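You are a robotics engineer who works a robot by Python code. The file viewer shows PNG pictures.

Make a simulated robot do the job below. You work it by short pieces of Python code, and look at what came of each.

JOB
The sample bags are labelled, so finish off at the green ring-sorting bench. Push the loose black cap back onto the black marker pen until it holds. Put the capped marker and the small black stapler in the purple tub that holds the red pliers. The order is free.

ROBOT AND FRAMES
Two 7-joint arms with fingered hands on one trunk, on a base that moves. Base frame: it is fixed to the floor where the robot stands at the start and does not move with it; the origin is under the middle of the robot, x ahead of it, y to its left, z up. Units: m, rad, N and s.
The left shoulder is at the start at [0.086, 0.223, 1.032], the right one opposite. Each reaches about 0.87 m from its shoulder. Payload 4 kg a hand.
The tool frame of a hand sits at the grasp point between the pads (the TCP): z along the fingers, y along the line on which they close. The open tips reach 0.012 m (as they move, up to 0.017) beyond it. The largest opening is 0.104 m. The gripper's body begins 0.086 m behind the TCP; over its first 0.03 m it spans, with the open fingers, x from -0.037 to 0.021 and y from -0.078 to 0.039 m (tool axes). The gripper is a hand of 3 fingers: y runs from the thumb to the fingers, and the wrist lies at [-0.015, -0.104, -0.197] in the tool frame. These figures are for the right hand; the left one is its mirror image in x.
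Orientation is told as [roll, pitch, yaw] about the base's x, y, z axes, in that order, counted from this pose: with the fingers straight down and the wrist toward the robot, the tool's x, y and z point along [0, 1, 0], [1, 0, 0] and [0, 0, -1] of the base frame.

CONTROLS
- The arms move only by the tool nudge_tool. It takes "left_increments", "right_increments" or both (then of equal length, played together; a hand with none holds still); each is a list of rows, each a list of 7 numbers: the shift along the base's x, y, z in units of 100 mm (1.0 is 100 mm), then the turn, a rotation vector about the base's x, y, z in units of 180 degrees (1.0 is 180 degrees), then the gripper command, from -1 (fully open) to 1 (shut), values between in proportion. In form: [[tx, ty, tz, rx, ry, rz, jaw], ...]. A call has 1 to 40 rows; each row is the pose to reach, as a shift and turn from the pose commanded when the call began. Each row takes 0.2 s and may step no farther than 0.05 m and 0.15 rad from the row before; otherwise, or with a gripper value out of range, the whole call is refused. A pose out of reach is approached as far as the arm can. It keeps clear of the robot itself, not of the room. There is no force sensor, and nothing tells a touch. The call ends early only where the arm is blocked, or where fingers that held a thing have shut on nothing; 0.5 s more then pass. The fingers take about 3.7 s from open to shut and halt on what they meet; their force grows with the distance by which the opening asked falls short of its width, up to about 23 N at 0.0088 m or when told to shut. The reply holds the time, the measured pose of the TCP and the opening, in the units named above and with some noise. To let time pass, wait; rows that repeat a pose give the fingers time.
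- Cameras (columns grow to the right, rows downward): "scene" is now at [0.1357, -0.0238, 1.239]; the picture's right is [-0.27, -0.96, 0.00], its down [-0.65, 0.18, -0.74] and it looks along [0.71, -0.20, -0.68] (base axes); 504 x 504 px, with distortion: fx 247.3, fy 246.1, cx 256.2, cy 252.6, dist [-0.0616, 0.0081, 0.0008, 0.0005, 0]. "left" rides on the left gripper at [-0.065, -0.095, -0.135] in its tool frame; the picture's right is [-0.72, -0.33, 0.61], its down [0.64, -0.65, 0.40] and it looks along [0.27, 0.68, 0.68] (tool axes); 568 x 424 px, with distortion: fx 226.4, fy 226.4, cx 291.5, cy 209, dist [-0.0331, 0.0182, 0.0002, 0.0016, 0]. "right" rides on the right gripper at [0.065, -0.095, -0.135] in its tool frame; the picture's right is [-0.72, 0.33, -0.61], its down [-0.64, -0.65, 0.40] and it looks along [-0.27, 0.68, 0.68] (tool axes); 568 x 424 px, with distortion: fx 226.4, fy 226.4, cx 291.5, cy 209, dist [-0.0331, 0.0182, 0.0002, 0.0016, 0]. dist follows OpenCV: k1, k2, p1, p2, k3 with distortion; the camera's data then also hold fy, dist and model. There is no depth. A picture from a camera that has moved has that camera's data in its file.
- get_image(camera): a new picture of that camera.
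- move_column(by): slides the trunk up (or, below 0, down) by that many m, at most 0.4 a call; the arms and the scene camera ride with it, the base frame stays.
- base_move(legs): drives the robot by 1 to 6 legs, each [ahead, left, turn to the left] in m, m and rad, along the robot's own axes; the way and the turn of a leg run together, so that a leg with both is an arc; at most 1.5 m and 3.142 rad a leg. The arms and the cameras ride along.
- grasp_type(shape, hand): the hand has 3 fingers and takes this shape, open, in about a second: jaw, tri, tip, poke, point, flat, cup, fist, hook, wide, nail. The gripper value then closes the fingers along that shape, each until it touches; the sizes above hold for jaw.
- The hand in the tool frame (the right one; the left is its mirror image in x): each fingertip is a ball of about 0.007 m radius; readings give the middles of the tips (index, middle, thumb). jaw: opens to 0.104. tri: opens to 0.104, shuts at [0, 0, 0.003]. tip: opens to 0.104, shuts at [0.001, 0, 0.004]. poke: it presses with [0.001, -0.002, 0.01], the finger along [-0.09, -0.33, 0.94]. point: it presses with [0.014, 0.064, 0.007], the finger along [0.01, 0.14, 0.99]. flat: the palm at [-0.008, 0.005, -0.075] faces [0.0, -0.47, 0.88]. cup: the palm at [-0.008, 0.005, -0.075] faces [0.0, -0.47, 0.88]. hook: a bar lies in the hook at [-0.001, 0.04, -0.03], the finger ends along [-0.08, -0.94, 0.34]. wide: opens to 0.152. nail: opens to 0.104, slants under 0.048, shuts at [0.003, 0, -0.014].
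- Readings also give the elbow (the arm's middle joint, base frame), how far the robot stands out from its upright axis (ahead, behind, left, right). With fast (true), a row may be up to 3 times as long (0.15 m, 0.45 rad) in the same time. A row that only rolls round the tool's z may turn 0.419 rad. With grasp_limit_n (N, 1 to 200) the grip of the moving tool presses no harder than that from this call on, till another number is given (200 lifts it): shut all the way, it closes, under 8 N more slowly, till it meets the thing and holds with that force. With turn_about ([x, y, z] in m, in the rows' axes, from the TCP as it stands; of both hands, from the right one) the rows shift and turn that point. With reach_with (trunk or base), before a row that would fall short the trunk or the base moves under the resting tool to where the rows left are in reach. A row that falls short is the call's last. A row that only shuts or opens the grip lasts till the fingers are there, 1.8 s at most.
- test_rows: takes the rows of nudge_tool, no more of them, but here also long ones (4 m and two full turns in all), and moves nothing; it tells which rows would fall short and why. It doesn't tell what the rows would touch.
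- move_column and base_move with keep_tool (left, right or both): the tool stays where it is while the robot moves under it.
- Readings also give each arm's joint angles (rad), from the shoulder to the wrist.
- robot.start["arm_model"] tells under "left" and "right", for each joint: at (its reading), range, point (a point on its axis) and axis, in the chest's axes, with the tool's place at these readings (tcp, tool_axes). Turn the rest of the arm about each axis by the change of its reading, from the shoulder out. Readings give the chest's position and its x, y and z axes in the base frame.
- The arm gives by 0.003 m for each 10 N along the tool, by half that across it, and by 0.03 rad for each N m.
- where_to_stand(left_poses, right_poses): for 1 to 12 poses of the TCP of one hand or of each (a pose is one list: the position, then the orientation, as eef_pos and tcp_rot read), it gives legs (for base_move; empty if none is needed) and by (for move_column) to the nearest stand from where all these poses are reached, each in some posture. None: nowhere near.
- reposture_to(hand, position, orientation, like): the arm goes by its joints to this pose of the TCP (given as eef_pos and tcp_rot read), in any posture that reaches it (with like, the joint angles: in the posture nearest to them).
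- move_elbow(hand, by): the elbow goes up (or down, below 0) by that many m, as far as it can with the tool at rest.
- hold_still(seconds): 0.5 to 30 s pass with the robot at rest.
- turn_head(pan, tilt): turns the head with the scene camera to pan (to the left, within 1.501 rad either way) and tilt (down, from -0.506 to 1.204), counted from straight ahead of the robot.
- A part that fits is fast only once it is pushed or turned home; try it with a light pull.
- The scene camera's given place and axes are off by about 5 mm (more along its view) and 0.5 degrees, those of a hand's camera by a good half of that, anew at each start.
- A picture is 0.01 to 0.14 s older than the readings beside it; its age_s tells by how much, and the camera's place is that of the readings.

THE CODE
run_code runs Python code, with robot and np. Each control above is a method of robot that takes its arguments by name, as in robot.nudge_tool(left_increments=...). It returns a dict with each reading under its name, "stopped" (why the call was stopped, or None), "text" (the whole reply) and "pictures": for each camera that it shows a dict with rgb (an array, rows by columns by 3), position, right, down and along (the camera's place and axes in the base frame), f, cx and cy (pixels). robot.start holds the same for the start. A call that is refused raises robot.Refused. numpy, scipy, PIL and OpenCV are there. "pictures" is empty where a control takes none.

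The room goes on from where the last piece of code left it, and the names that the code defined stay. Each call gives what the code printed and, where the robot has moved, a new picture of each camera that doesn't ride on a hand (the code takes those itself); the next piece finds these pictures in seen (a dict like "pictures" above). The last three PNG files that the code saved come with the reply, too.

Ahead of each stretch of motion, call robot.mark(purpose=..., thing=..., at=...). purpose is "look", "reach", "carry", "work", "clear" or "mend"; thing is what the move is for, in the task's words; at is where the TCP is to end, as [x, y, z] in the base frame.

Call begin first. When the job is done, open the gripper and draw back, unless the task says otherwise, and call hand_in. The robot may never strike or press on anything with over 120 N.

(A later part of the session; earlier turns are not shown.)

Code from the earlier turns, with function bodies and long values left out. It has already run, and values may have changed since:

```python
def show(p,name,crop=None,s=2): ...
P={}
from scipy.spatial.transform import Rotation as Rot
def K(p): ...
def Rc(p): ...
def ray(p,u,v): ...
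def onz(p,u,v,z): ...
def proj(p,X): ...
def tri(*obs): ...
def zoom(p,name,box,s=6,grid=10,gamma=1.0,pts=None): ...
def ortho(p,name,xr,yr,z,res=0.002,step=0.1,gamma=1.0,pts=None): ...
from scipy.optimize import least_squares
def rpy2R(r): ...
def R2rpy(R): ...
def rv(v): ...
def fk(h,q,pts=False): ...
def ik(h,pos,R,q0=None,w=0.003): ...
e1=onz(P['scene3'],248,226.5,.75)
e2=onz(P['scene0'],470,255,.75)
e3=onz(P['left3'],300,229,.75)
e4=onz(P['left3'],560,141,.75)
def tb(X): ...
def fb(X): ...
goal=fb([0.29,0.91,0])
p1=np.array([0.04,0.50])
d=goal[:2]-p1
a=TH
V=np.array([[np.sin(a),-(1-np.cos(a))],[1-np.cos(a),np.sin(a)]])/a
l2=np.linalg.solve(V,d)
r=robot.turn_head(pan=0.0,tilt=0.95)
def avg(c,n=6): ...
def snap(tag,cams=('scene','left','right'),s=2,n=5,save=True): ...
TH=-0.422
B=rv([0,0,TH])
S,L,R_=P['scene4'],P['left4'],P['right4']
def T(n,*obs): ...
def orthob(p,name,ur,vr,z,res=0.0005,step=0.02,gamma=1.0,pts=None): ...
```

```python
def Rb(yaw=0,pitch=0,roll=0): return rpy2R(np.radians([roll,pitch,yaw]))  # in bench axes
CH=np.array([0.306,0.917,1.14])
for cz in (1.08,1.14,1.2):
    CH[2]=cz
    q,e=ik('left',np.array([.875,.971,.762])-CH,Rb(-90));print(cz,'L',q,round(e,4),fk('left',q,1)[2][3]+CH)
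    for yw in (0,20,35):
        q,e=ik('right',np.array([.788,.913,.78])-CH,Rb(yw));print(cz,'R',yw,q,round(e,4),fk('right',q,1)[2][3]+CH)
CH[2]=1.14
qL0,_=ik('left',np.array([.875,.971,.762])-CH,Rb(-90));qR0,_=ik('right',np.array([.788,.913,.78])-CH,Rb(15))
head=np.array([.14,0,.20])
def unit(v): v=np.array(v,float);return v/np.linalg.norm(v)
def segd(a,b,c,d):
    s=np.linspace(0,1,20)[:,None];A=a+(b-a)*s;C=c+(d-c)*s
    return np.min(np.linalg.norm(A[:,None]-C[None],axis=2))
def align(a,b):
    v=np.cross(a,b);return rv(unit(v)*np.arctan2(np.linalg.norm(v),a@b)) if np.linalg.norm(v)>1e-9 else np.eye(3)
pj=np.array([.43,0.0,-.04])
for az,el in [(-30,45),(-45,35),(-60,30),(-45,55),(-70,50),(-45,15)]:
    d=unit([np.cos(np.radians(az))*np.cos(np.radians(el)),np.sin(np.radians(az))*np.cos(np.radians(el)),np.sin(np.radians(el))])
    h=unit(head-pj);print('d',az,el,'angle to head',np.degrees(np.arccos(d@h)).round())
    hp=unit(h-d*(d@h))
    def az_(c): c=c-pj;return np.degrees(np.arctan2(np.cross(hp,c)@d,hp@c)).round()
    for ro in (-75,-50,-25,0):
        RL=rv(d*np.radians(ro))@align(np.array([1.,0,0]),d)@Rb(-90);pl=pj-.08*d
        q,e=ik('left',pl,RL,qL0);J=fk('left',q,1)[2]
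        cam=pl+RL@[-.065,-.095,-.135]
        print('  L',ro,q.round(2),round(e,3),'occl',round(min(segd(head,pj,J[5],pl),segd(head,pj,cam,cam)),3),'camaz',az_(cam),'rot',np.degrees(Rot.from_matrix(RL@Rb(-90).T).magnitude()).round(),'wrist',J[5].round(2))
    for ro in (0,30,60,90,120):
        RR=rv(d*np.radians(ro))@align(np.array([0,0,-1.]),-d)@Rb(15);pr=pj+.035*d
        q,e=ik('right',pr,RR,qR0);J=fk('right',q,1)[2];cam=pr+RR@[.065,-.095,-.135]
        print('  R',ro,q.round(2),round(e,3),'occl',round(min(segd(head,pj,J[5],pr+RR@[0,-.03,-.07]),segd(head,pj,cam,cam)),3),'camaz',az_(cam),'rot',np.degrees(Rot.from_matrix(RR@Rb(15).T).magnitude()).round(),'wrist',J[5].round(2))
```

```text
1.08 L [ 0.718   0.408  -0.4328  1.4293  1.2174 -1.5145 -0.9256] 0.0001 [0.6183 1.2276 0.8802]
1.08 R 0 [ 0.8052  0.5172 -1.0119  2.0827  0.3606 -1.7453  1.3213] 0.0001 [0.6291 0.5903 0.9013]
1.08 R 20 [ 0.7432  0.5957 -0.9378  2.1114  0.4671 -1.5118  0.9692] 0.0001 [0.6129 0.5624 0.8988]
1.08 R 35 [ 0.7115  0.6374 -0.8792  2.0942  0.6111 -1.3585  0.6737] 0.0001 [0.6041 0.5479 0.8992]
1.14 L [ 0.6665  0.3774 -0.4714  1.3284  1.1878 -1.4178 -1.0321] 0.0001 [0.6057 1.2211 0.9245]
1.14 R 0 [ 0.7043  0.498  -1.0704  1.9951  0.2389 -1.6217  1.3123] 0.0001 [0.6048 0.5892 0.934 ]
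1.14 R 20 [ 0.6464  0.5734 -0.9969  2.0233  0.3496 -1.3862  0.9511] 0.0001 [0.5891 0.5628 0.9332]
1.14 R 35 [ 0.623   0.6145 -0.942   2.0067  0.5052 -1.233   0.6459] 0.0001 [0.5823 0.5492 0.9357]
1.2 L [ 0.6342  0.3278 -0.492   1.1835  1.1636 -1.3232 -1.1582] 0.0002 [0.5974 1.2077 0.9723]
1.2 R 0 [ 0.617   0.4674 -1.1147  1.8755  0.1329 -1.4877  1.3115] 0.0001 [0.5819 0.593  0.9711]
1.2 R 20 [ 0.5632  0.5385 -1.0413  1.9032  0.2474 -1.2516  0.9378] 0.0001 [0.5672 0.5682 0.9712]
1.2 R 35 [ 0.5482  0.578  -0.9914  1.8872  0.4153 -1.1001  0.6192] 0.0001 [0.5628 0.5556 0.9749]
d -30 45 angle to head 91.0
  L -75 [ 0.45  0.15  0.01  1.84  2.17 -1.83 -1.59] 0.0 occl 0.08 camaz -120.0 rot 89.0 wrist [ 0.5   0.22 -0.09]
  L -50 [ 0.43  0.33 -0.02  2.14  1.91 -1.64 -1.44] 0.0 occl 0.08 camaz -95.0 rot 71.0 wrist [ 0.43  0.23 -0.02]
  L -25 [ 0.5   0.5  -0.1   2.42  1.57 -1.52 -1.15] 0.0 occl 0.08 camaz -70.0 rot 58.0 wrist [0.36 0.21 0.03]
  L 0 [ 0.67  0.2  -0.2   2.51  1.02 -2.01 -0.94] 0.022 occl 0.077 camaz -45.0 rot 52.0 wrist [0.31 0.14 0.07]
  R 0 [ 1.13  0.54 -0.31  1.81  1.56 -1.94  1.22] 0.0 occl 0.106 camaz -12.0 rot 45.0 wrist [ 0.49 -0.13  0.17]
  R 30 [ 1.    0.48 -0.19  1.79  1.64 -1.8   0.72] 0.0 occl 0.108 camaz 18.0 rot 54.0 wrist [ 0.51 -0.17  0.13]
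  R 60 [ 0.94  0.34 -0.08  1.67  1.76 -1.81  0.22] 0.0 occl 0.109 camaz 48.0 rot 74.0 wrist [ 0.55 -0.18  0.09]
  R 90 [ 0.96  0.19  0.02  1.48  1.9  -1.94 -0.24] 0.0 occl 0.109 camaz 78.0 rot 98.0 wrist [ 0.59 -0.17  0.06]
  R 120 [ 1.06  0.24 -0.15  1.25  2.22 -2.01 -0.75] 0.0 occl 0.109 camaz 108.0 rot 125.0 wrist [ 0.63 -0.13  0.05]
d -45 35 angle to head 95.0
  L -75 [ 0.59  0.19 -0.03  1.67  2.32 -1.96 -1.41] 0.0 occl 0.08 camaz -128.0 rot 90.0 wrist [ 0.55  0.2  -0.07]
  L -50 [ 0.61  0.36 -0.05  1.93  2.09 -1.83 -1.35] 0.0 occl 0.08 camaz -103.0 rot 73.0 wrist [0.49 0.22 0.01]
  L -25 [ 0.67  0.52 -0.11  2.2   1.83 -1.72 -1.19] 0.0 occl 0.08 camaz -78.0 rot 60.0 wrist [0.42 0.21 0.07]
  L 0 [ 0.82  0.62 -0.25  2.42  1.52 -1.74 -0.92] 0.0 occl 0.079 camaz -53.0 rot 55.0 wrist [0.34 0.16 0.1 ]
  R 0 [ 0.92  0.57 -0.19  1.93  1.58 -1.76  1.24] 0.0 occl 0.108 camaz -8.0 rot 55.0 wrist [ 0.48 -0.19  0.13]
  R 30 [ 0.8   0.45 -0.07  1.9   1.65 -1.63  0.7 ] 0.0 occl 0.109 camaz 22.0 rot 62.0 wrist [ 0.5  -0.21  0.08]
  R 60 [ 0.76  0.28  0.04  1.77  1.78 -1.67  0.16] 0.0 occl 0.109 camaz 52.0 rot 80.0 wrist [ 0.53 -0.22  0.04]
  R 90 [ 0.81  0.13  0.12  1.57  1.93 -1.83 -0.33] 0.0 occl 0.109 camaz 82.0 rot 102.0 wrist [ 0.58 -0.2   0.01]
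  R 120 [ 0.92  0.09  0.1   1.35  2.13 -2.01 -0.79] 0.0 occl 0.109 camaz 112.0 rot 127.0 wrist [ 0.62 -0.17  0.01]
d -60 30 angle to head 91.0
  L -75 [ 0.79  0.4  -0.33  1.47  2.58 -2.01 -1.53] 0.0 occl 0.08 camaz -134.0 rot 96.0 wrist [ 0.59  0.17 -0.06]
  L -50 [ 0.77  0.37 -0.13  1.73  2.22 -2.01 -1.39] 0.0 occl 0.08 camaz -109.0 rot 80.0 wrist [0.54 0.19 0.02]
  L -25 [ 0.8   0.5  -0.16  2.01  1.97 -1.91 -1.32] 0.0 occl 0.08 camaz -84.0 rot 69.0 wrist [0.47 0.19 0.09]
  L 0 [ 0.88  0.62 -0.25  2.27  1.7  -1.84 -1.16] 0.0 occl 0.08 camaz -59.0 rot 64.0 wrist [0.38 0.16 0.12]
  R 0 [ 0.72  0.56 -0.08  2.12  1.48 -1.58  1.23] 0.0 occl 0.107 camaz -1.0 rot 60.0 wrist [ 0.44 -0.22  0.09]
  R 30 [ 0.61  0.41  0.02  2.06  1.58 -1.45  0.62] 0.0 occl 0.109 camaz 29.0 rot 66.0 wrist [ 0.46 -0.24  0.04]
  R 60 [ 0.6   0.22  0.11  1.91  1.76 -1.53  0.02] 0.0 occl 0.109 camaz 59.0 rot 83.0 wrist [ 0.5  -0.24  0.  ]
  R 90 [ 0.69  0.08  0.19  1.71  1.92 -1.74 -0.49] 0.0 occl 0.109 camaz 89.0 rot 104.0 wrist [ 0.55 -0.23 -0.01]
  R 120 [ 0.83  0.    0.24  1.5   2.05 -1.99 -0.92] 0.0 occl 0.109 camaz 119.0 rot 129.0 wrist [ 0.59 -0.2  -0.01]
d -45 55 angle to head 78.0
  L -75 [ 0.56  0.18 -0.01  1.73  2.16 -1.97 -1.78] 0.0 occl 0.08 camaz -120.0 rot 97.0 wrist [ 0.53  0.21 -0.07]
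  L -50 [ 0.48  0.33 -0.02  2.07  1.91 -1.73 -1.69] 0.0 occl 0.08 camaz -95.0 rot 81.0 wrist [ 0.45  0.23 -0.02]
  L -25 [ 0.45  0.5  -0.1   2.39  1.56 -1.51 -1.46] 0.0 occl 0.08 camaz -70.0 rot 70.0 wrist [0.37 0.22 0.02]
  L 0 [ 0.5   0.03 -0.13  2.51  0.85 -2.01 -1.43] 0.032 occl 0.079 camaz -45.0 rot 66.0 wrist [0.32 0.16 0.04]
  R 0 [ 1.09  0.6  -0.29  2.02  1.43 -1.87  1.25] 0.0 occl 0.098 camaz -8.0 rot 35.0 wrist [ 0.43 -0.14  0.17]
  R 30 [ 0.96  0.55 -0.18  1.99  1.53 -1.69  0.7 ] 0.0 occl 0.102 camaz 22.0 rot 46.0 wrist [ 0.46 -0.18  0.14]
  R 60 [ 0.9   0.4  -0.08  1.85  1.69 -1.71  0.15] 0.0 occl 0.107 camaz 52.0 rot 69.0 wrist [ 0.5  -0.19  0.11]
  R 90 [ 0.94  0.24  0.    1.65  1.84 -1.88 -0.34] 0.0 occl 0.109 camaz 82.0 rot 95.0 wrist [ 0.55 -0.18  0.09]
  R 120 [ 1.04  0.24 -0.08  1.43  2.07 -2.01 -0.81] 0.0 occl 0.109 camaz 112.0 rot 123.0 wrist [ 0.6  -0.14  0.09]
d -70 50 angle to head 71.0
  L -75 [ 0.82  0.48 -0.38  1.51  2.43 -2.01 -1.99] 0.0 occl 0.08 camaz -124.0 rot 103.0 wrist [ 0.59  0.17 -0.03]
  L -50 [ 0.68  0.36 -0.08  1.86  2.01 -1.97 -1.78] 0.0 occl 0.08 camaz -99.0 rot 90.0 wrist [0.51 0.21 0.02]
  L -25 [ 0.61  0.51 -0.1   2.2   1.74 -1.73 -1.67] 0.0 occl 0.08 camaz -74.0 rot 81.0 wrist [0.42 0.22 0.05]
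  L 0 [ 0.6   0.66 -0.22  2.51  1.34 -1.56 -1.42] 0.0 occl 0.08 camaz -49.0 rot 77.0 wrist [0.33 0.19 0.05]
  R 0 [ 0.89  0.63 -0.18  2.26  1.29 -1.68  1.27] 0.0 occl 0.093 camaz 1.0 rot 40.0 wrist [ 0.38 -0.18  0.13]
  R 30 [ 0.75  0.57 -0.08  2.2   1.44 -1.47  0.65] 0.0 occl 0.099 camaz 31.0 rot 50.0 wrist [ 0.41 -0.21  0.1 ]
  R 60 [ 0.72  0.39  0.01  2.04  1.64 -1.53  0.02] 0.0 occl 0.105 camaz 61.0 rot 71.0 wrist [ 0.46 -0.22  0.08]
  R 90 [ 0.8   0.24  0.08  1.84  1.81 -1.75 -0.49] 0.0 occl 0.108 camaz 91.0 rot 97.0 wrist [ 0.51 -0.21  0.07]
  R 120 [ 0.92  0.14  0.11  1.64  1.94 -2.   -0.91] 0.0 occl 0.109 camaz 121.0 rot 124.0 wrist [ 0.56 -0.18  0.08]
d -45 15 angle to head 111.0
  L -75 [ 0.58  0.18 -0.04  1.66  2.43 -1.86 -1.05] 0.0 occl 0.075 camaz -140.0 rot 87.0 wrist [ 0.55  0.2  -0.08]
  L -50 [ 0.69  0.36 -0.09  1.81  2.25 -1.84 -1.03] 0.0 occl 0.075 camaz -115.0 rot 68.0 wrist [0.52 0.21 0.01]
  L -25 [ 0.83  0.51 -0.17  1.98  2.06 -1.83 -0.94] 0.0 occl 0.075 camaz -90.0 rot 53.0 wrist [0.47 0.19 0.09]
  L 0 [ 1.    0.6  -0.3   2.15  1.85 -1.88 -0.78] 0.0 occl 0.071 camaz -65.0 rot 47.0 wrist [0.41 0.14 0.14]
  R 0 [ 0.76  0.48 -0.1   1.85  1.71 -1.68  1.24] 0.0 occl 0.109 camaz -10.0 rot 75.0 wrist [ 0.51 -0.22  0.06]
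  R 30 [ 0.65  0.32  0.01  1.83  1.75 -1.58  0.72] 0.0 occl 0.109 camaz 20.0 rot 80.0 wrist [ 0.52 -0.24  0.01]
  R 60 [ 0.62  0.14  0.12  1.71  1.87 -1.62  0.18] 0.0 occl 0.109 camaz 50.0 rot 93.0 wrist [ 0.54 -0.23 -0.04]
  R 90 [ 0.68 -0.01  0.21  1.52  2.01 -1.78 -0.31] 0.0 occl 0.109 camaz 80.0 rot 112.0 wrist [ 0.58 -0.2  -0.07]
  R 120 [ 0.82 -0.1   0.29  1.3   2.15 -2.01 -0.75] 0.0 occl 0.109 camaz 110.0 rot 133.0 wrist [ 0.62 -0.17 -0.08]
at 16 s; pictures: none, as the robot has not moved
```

```python
LAST={}
def upd(r):
    LAST.clear();LAST.update(r);return r
def pose(h,r=None):
    r=r or LAST;return tb(r[h+'_eef_pos']),B.T@rpy2R(r[h+'_tcp_rot'])
def rep(r=None):
    r=r or LAST
    print('t',r['time'],'stopped',r['stopped'],'chest',tb(r['chest position']))
    for h in('left','right'):
        p,R=pose(h,r);print(h,p,np.degrees(R2rpy(R)).round(1),'w',r[h+'_gripper_width'],r[h+'_fingertips'],'\n   q',r[h+'_joint angles'],'elbow',tb(r[h+'_elbow']))
JAW={'left':-1.,'right':-1.}
def jw(w): return float(np.clip(1-2*w/0.104,-1,1))
from scipy.spatial.transform import Slerp
from scipy.ndimage import gaussian_filter1d
def path(h,wps,M=400,sm=0.07):
    # wps: list of (phase 0..1, pos, R); smooth path from the measured pose
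    p0,Rs=pose(h);ts=[0]+[w[0] for w in wps]
    Q=np.array([np.zeros(6)]+[np.r_[np.array(w[1])-p0,Rot.from_matrix(w[2]@Rs.T).as_rotvec()] for w in wps])
    s=np.linspace(0,1,M);D=np.stack([np.interp(s,ts,Q[:,i]) for i in range(6)],1)
    E=np.vstack([2*D[0]-D[:0:-1],D,2*D[-1]-D[-2::-1]])
    return gaussian_filter1d(E,sm*M,axis=0)[M-1:2*M-1]
def mkrows(spec,n=None,step=.035,rstep=.12,sm=.07):
    D={h:path(h,v[0],sm=sm) for h,v in spec.items()}
    for n_ in ([n] if n else range(2,41)):
        t=np.arange(n_+1)/n_;s=0.35*t+0.65*(3*t*t-2*t**3)
        X={h:np.stack([np.interp(s,np.linspace(0,1,len(d)),d[:,i]) for i in range(6)],1) for h,d in D.items()}
        if all(np.linalg.norm(np.diff(x[:,:3],axis=0),axis=1).max()<=step and np.linalg.norm(np.diff(x[:,3:],axis=0),axis=1).max()<=rstep for x in X.values()):break
    out={}
    for h,x in X.items():
        j=spec[h][1] if spec[h][1] is not None else JAW[h]
        out[h+'_increments']=[[*map(float,fb(a[:3])*10),*map(float,fb(a[3:])/np.pi),j] for a in x[1:]]
    return out
def play(rows,**kw):
    r=upd(robot.nudge_tool(**rows,**kw))
    for k,v in rows.items(): JAW[k.split('_')[0]]=v[-1][6]
    rep();return r
robot.mark(purpose='reach',thing='black marker pen',at=list(fb([.875,.971,.80])))
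upd(robot.move_column(by=-0.19));rep()
snap(5,save=False)
rows=mkrows({'left':([(.7,[.875,.975,.875],Rb(-85)),(1,[.875,.971,.80],Rb(-90))],jw(.034)),'right':([(1,[.765,.77,.90],Rb(12))],jw(.038))})
print(len(rows['left_increments']),robot.test_rows(**rows)['text'])
```

```text
t 19.1 stopped None chest [0.3036 0.9183 1.1322]
left [0.8352 1.1068 1.0664] [0.1 0.1 0.1] w 0.1041 [[-0.0059, 0.0586, 0.003], [0.0101, 0.0591, 0.0042], [0.0008, -0.0584, 0.002]] 
   q [0.906, 0.812, -0.244, 2.129, 0.89, -2.012, 0.843] elbow [0.6277 1.3306 1.0399]
right [0.7526 0.6815 1.1183] [-0.1  0.1 -0.1] w 0.1038 [[0.0067, 0.0586, 0.0026], [-0.0106, 0.0596, 0.0044], [-0.0002, -0.0587, 0.002]] 
   q [0.909, 1.162, -0.099, 2.302, 1.319, -1.981, 1.002] elbow [0.5743 0.4308 1.1091]
24 every row is in reach
left fingertips at the last pose, as now bent (base frame): [[1.165, 0.477, 0.797], [1.18, 0.469, 0.796], [1.219, 0.582, 0.798]]
right fingertips at the last pose, as now bent (base frame): [[1.072, 0.384, 0.898], [1.07, 0.367, 0.897], [0.957, 0.403, 0.899]]
at 19 s; pictures: scene
```

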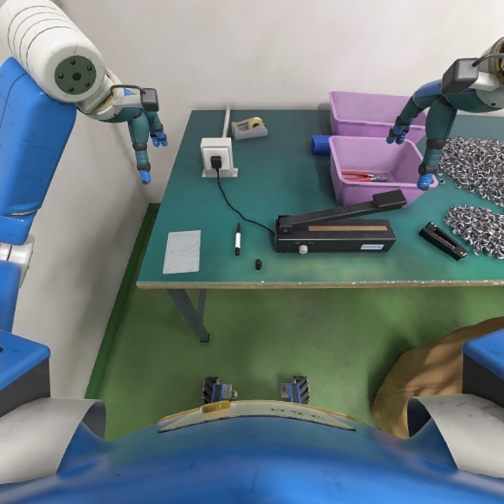

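```python
def around(p,X,name,w=60,h=50,s=None,gamma=.55,pts=None):
    u,v=proj(p,fb(X))[0];box=(int(u-w),int(v-h),int(u-w)+2*w,int(v-h)+2*h)
    s=s or max(1,int(1050/(2*max(w,h))))
    zoom(p,name,box,s=s,gamma=gamma,grid=10 if s>=5 else 20,pts=None if pts is None else proj(p,[fb(x) for x in pts]))
around(P['left5'],[.87,.95,.76],'a.png',70,55)
around(P['right5'],[.86,.95,.76],'b.png',55,60)
around(P['scene5'],[.87,.95,.76],'c.png',30,32)
```

```text
at 19 s; pictures: a.png, b.png, c.png
```

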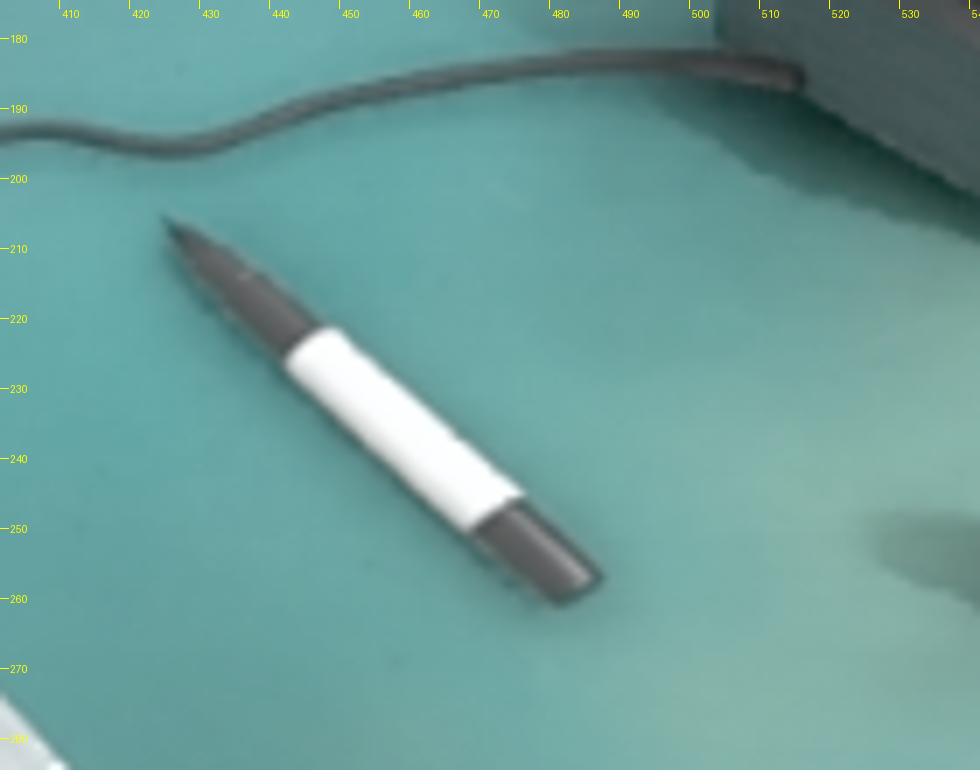

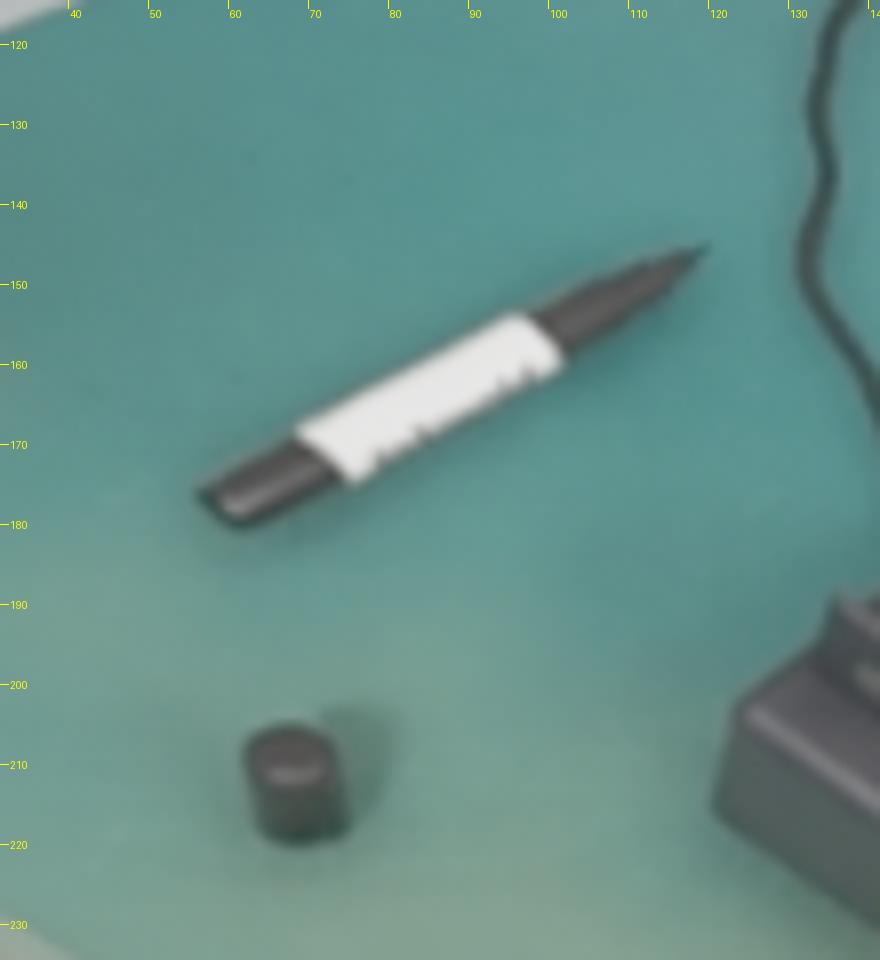

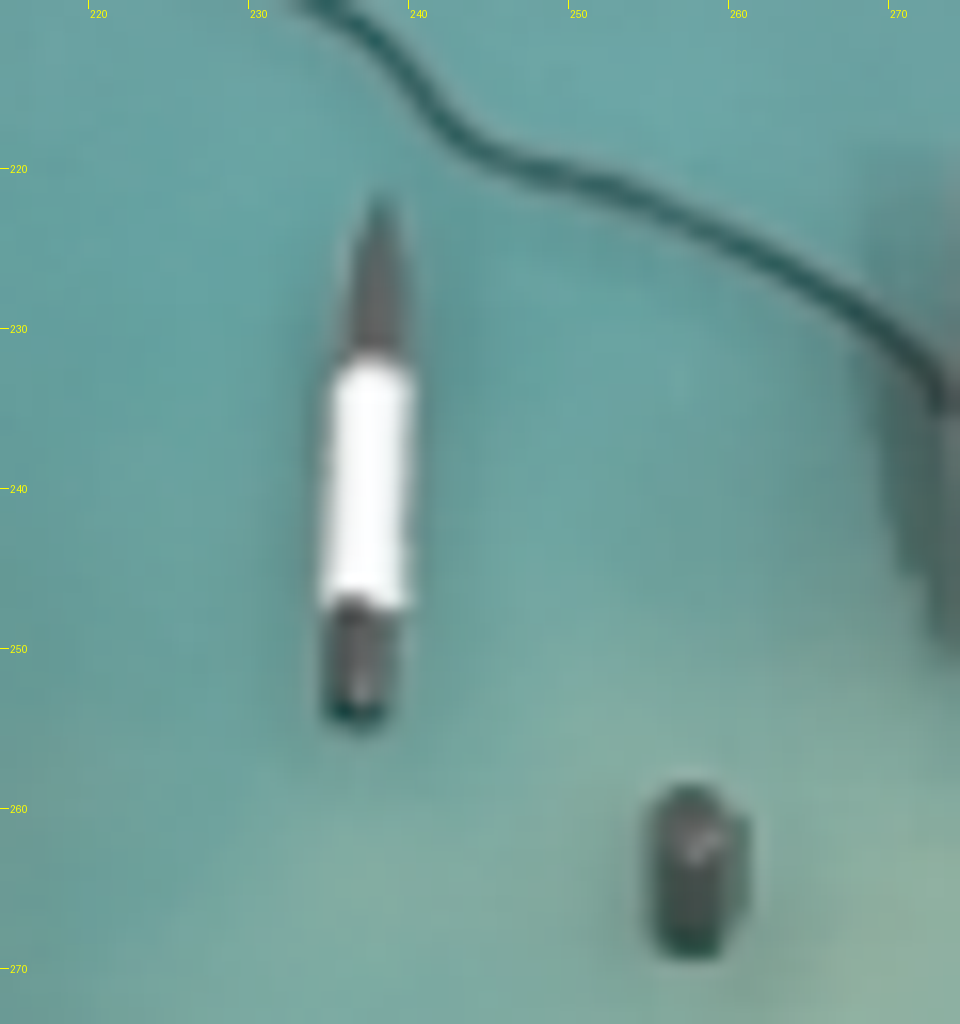

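```python
S,L,R_=P['scene5'],P['left5'],P['right5']
a=T('tip',(S,238.3,221.7),(L,424.6,205.3),(R_,120,145.1))
b=T('end',(S,236.9,253.7),(L,484.6,258.9),(R_,58.8,178.4))
T('captop',(S,257.5,260.9),(R_,67.8,208.9))
T('capbot',(S,257.4,267.5),(R_,69.4,216.5))
rows=mkrows({'left':([(.7,[.875,.975,.875],Rb(-85)),(1,[.875,.971,.797],Rb(-90))],jw(.034)),'right':([(1,[.765,.77,.90],Rb(12))],jw(.038))})
play(rows)
snap(6)
```

```text
tip [0.9544 0.9715 0.7587] [array([0.8, 0.1]), array([-0.6,  0.4]), array([-0.4, -0.6])]
end [0.8277 0.9708 0.7615] [array([0.5, 0.8]), array([-0.1, -0.4]), array([-0.4, -1.3])]
captop [0.7887 0.913  0.7844] [array([0.6, 0.7]), array([-0.1, -1.4])]
capbot [0.7892 0.9131 0.7507] [array([0.6, 0.6]), array([-0.1, -1.3])]
t 25.0 stopped None chest [0.3039 0.9182 1.1321]
left [0.8748 0.9714 0.7986] [  0.    0.2 -90.1] w 0.0331 [[-0.0062, 0.0242, 0.0042], [0.0114, 0.0238, 0.004], [0.0, -0.0248, 0.0031]] 
   q [0.782, 0.541, -0.642, 1.421, 1.382, -1.339, -0.904] elbow [0.6254 1.2578 0.9595]
right [0.7651 0.771  0.9017] [ 0.2 -0.2 11.9] w 0.0371 [[0.0062, 0.0257, 0.0039], [-0.0107, 0.0257, 0.0044], [0.0, -0.0265, 0.0029]] 
   q [0.632, 1.042, -0.654, 2.414, 0.744, -1.515, 1.021] elbow [0.5521 0.4425 1.0223]
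at 25 s; pictures: scene, scene.png, left.png, right.png
```

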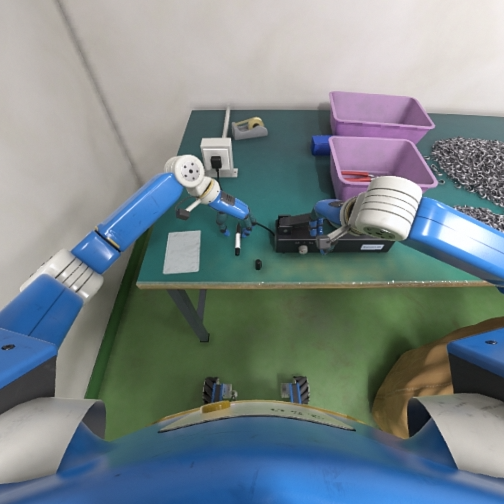

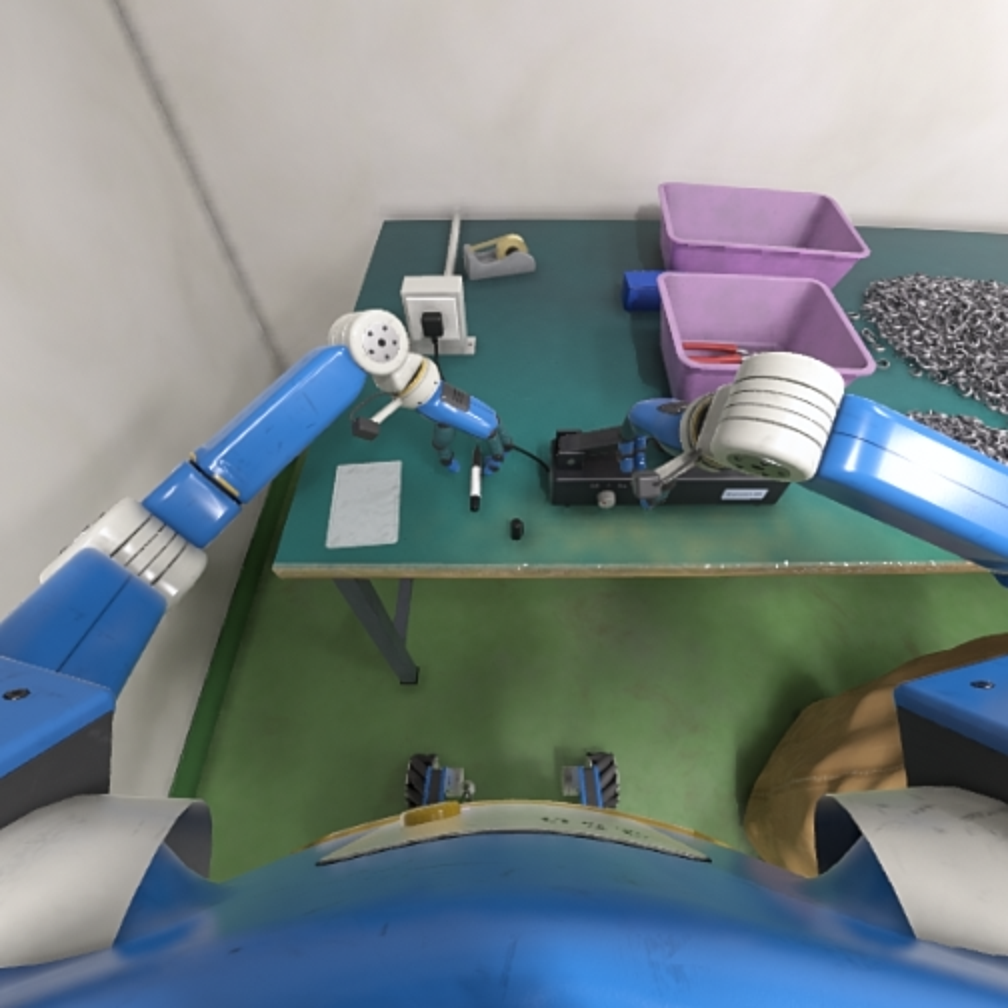

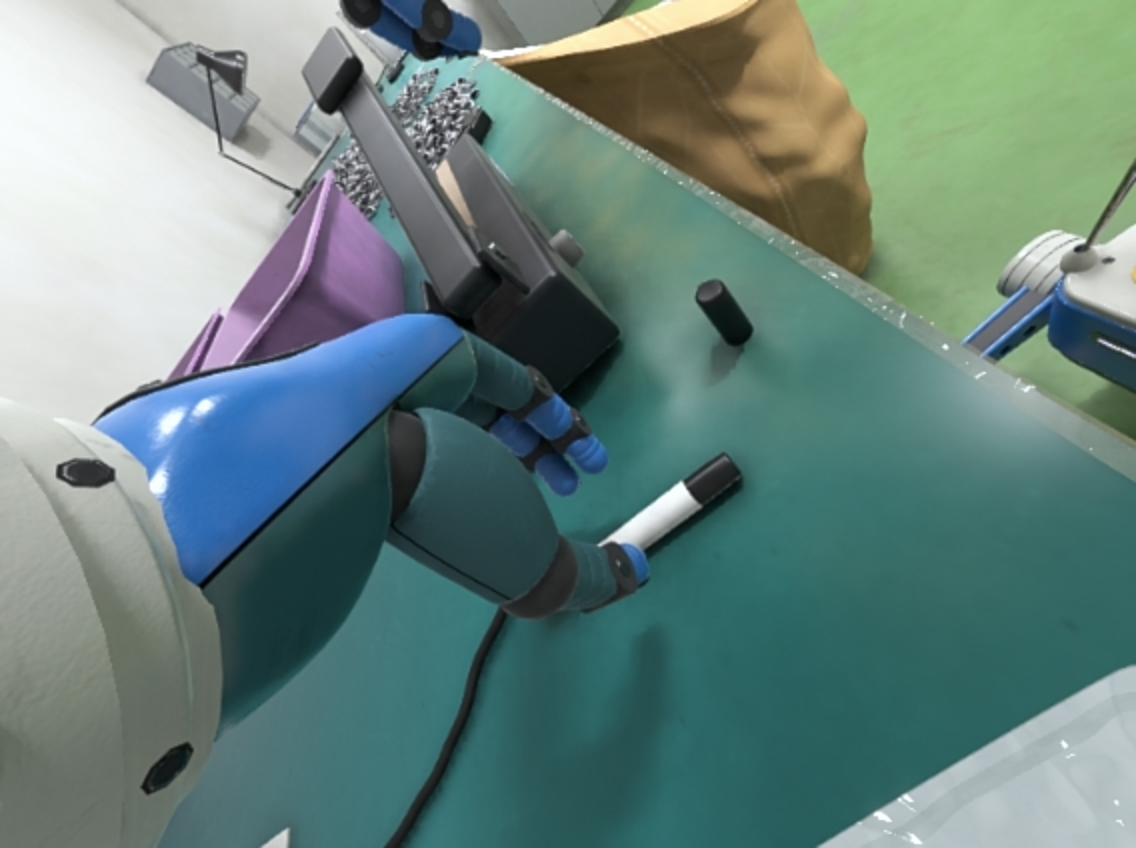

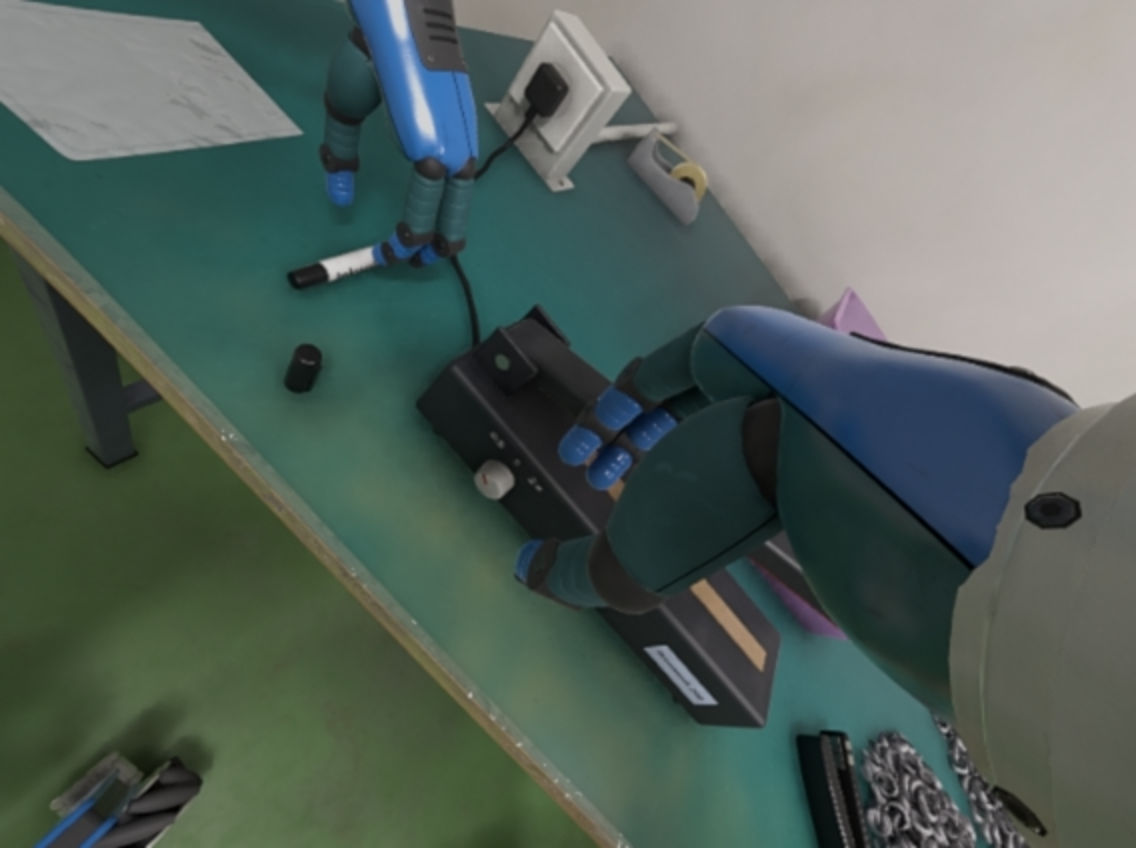

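```python
RD={6:dict(LAST)}
def tips(h,r=None):
    r=r or LAST;p,R=pose(h,r);return [p+R@np.array(t) for t in r[h+'_fingertips']]
pts=tips('left')+tips('right')+[[.828,.971,.758],[.7887,.913,.787],[.7887,.913,.751]]
zoom(P['left6'],'a.png',(255,130,395,305),s=6,gamma=.55,pts=proj(P['left6'],[fb(x) for x in pts]))
zoom(P['right6'],'b.png',(130,70,250,205),s=8,gamma=.55,pts=proj(P['right6'],[fb(x) for x in pts]))
zoom(P['right6'],'c.png',(230,180,350,310),s=8,gamma=.55,pts=proj(P['right6'],[fb(x) for x in pts]))
```

```text
at 25 s; pictures: a.png, b.png, c.png
```

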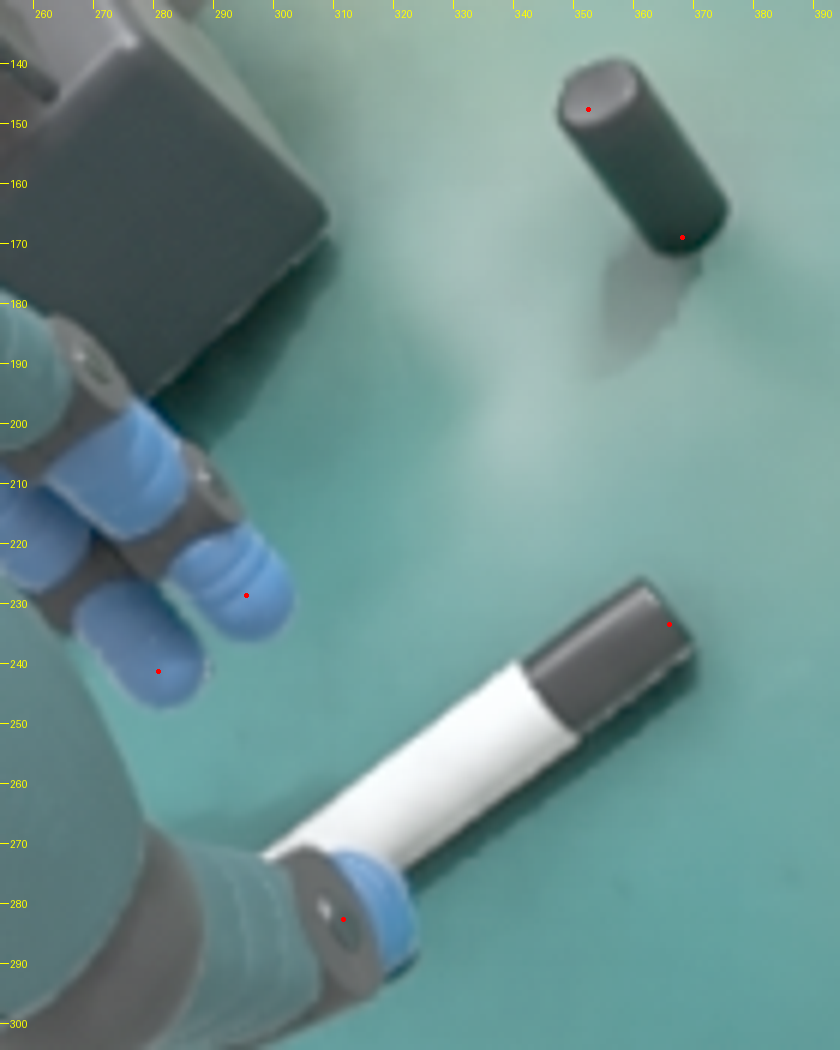

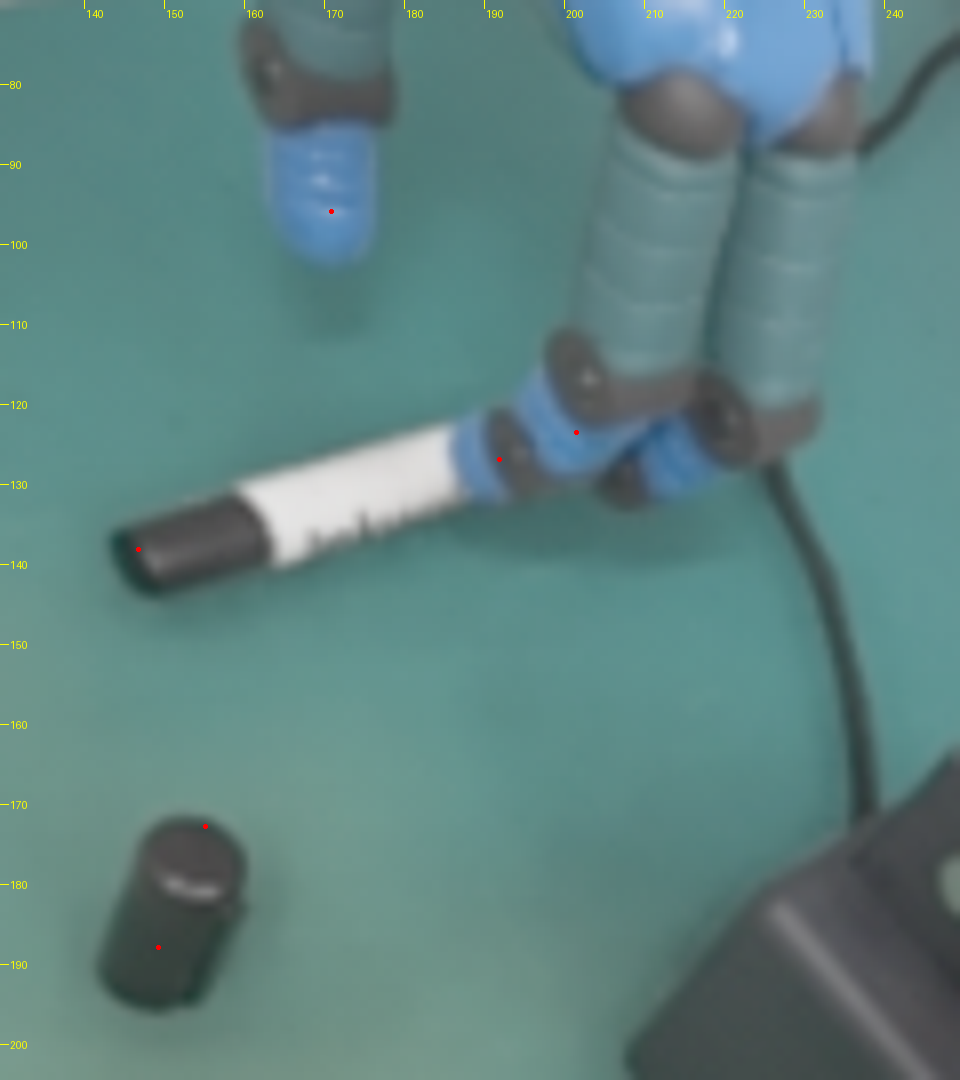

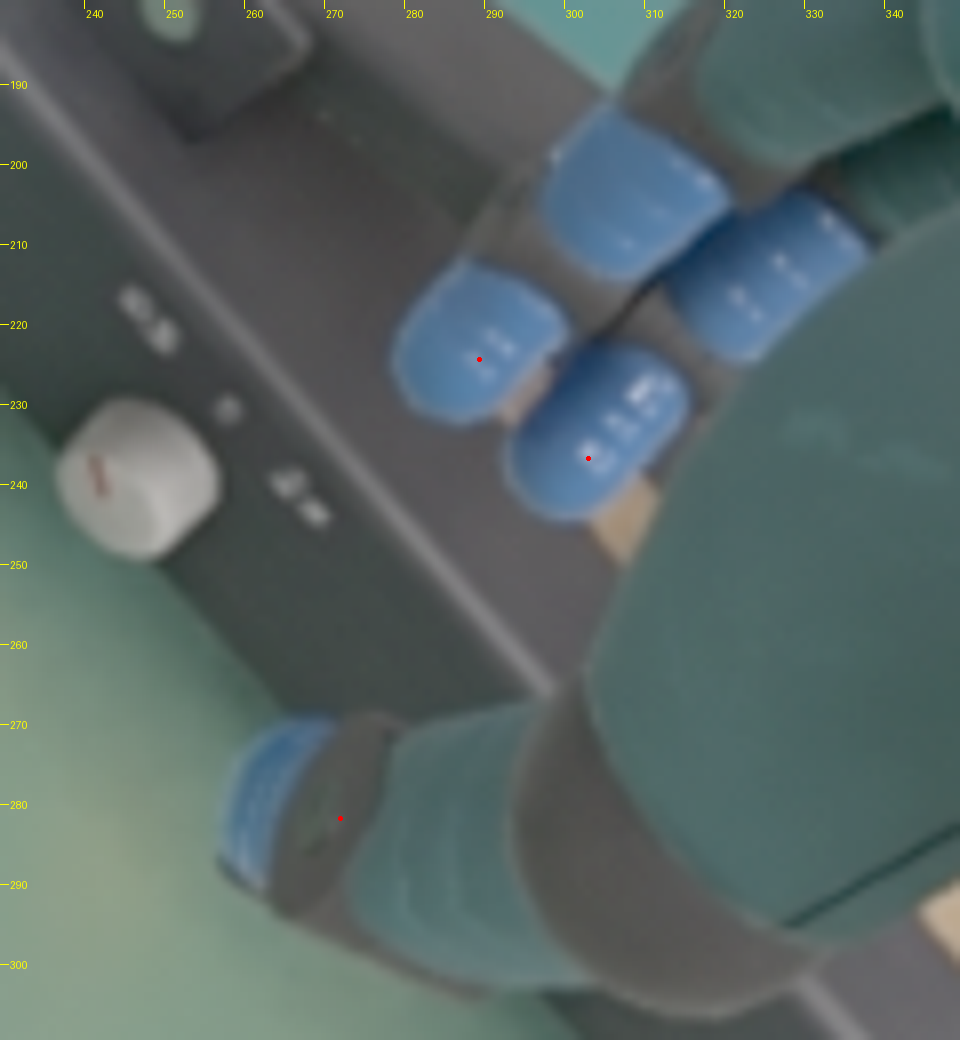

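```python
OBS=[('tip','scene4',241.1,256.2),('tip','left4',440,236.8),('tip','right4',113.8,186.8),
('end','scene4',240.2,285.3),('end','left4',486.5,281.2),('end','right4',66.7,218.5),
('ct','scene4',257.4,292.6),('ct','left4',538.3,281),('ct','right4',73.7,244),
('cb','scene4',257.2,296.5),('cb','left4',536,284.3),('cb','right4',74.8,247),
('bag','scene4',210,263.3),('bag','left4',408.7,274.2),('bag','right4',60,163),('bag','right6',150.8,66.4),
('tip','scene5',238.3,221.7),('tip','left5',424.6,205.3),('tip','right5',120,145.1),
('end','scene5',236.9,253.7),('end','left5',484.6,258.9),('end','right5',58.8,178.4),
('ct','scene5',257.5,260.9),('ct','right5',67.8,208.9),('cb','scene5',257.4,267.5),('cb','right5',69.2,216.3),
('end','left6',365.8,232.0),('ct','left6',354.3,144.7),('cb','left6',368.8,166.0),
('end','right6',146.3,139.3),('ct','right6',153.7,176.8),('cb','right6',148,190.5)]
tl,tr=tips('left',RD[6]),tips('right',RD[6])
KN=[(tl[0],'left6',295.8,228.6),(tl[1],'left6',281.3,240.3),(tl[2],'right6',169.8,96.3),(tr[0],'right6',286.7,224.2),(tr[1],'right6',300.3,236.7)]
CN=['scene','left','right']
def cname(k): return [c for c in CN if k.startswith(c)][0]
def corr(p,e):
    q=dict(p);R=Rc(p);q['position']=p['position']+R@e[:3];R2=R@rv(e[3:]);q['right'],q['down'],q['along']=R2.T;return q
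def bundle():
    names=sorted({o[0] for o in OBS})
    X0=[tb(tri(*[(P[o[1]],o[2],o[3]) for o in OBS if o[0]==n])[0]) for n in names]
    def f(x):
        E={c:x[6*i:6*i+6] for i,c in enumerate(CN)};X=dict(zip(names,x[18:].reshape(-1,3)));res=[]
        for n,k,u,v in OBS: res+=list((proj(corr(P[k],E[cname(k)]),fb(X[n]))[0]-[u,v])/.6)
        for Y,k,u,v in KN: res+=list((proj(corr(P[k],E[cname(k)]),fb(Y))[0]-[u,v])/.8)
        for c in CN:
            s=1 if c=='scene' else .6;res+=list(E[c][:3]/(.004*s))+list(E[c][3:]/(.007*s))
        res+=list((X['ct']-X['cb'])[:2]/.0003)+[(X['end'][2]-X['cb'][2]-.0063)/.0005,(X['tip'][2]-X['end'][2])/.0005,(X['bag'][2]-X['cb'][2]-.001)/.001]
        return np.array(res)
    s=least_squares(f,np.r_[np.zeros(18),np.ravel(X0)],x_scale=.003)
    C=np.sqrt(np.diag(np.linalg.inv(s.jac.T@s.jac)))
    print('rms',np.sqrt(np.mean(s.fun**2)),np.abs(s.fun).max())
    for i,n in enumerate(names): print(n,s.x[18+3*i:21+3*i],C[18+3*i:21+3*i])
    E={c:s.x[6*i:6*i+6] for i,c in enumerate(CN)};print(E);return E,dict(zip(names,s.x[18:].reshape(-1,3)))
EC,XP=bundle()
def C(k): return corr(P[k],EC[cname(k)])
def width(p,a,b,X):
    o,d1=ray(p,*a);o,d2=ray(p,*b);return np.arccos(d1@d2)*np.linalg.norm(fb(X)-o)
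print('pen d',width(C('left6'),(340.3,239.8),(350.6,252.8),[.85,.971,.757]),'cap d',width(C('left6'),(354.2,158.6),(368,151),[.788,.912,.77]),width(C('right6'),(147,174.5),(160.3,178.8),[.788,.912,.786]))
```

```text
rms 0.489807636694239 1.414562867687863
bag [0.9247 1.0861 0.7514] [0.0011 0.0011 0.0012]
cb [0.7863 0.9101 0.7506] [0.0006 0.0006 0.0009]
ct [0.7862 0.91   0.785 ] [0.0006 0.0006 0.0009]
end [0.8275 0.9694 0.757 ] [0.0006 0.0005 0.0009]
tip [0.9543 0.9692 0.7569] [0.0009 0.0008 0.001 ]
{'scene': array([ 0.002 ,  0.0018, -0.0038, -0.0028,  0.0033,  0.0026]), 'left': array([-0.0009,  0.0003, -0.0001, -0.0013,  0.0038, -0.0037]), 'right': array([ 0.0024, -0.001 , -0.0017, -0.0042, -0.0004, -0.0024])}
pen d 0.013989194545768557 cap d 0.013826131750280853 0.013652042298755827
at 25 s; pictures: none, as the robot has not moved
```

```python
RLg=rv([np.radians(-2),0,0])@Rb(-90)
tgt=[.875,.9693,.7608]
robot.mark(purpose='reach',thing='black marker pen',at=list(fb(tgt)))
play(mkrows({'left':([(1,tgt,RLg)],None)},n=6))
snap(7,save=False);RD[7]=dict(LAST)
print(tips('left'))
around(C('left7'),[.865,.9693,.757],'a.png',70,60,pts=tips('left')+[XP['end']])
around(C('right7'),[.865,.9693,.757],'b.png',55,45,pts=tips('left')+[XP['end']])
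```

```text
t 26.6 stopped None chest [0.3033 0.9171 1.1333]
left [0.8742 0.9693 0.7631] [ -0.1  -1.9 -90.2] w 0.0334 [[-0.0062, 0.0242, 0.0042], [0.0114, 0.0238, 0.004], [0.0, -0.0248, 0.0031]] 
   q [0.737, 0.508, -0.646, 1.349, 1.389, -1.283, -0.995] elbow [0.6156 1.253  0.9452]
right [0.764  0.7702 0.9007] [ 0.2 -0.3 11.9] w 0.0371 [[0.0062, 0.0257, 0.0039], [-0.0107, 0.0257, 0.0044], [0.0, -0.0265, 0.0029]] 
   q [0.63, 1.044, -0.654, 2.414, 0.744, -1.513, 1.021] elbow [0.5471 0.4435 1.0196]
[array([0.8679, 0.945 , 0.7597]), array([0.8855, 0.9453, 0.7599]), array([0.8743, 0.994 , 0.7592])]
at 27 s; pictures: scene, a.png, b.png
```

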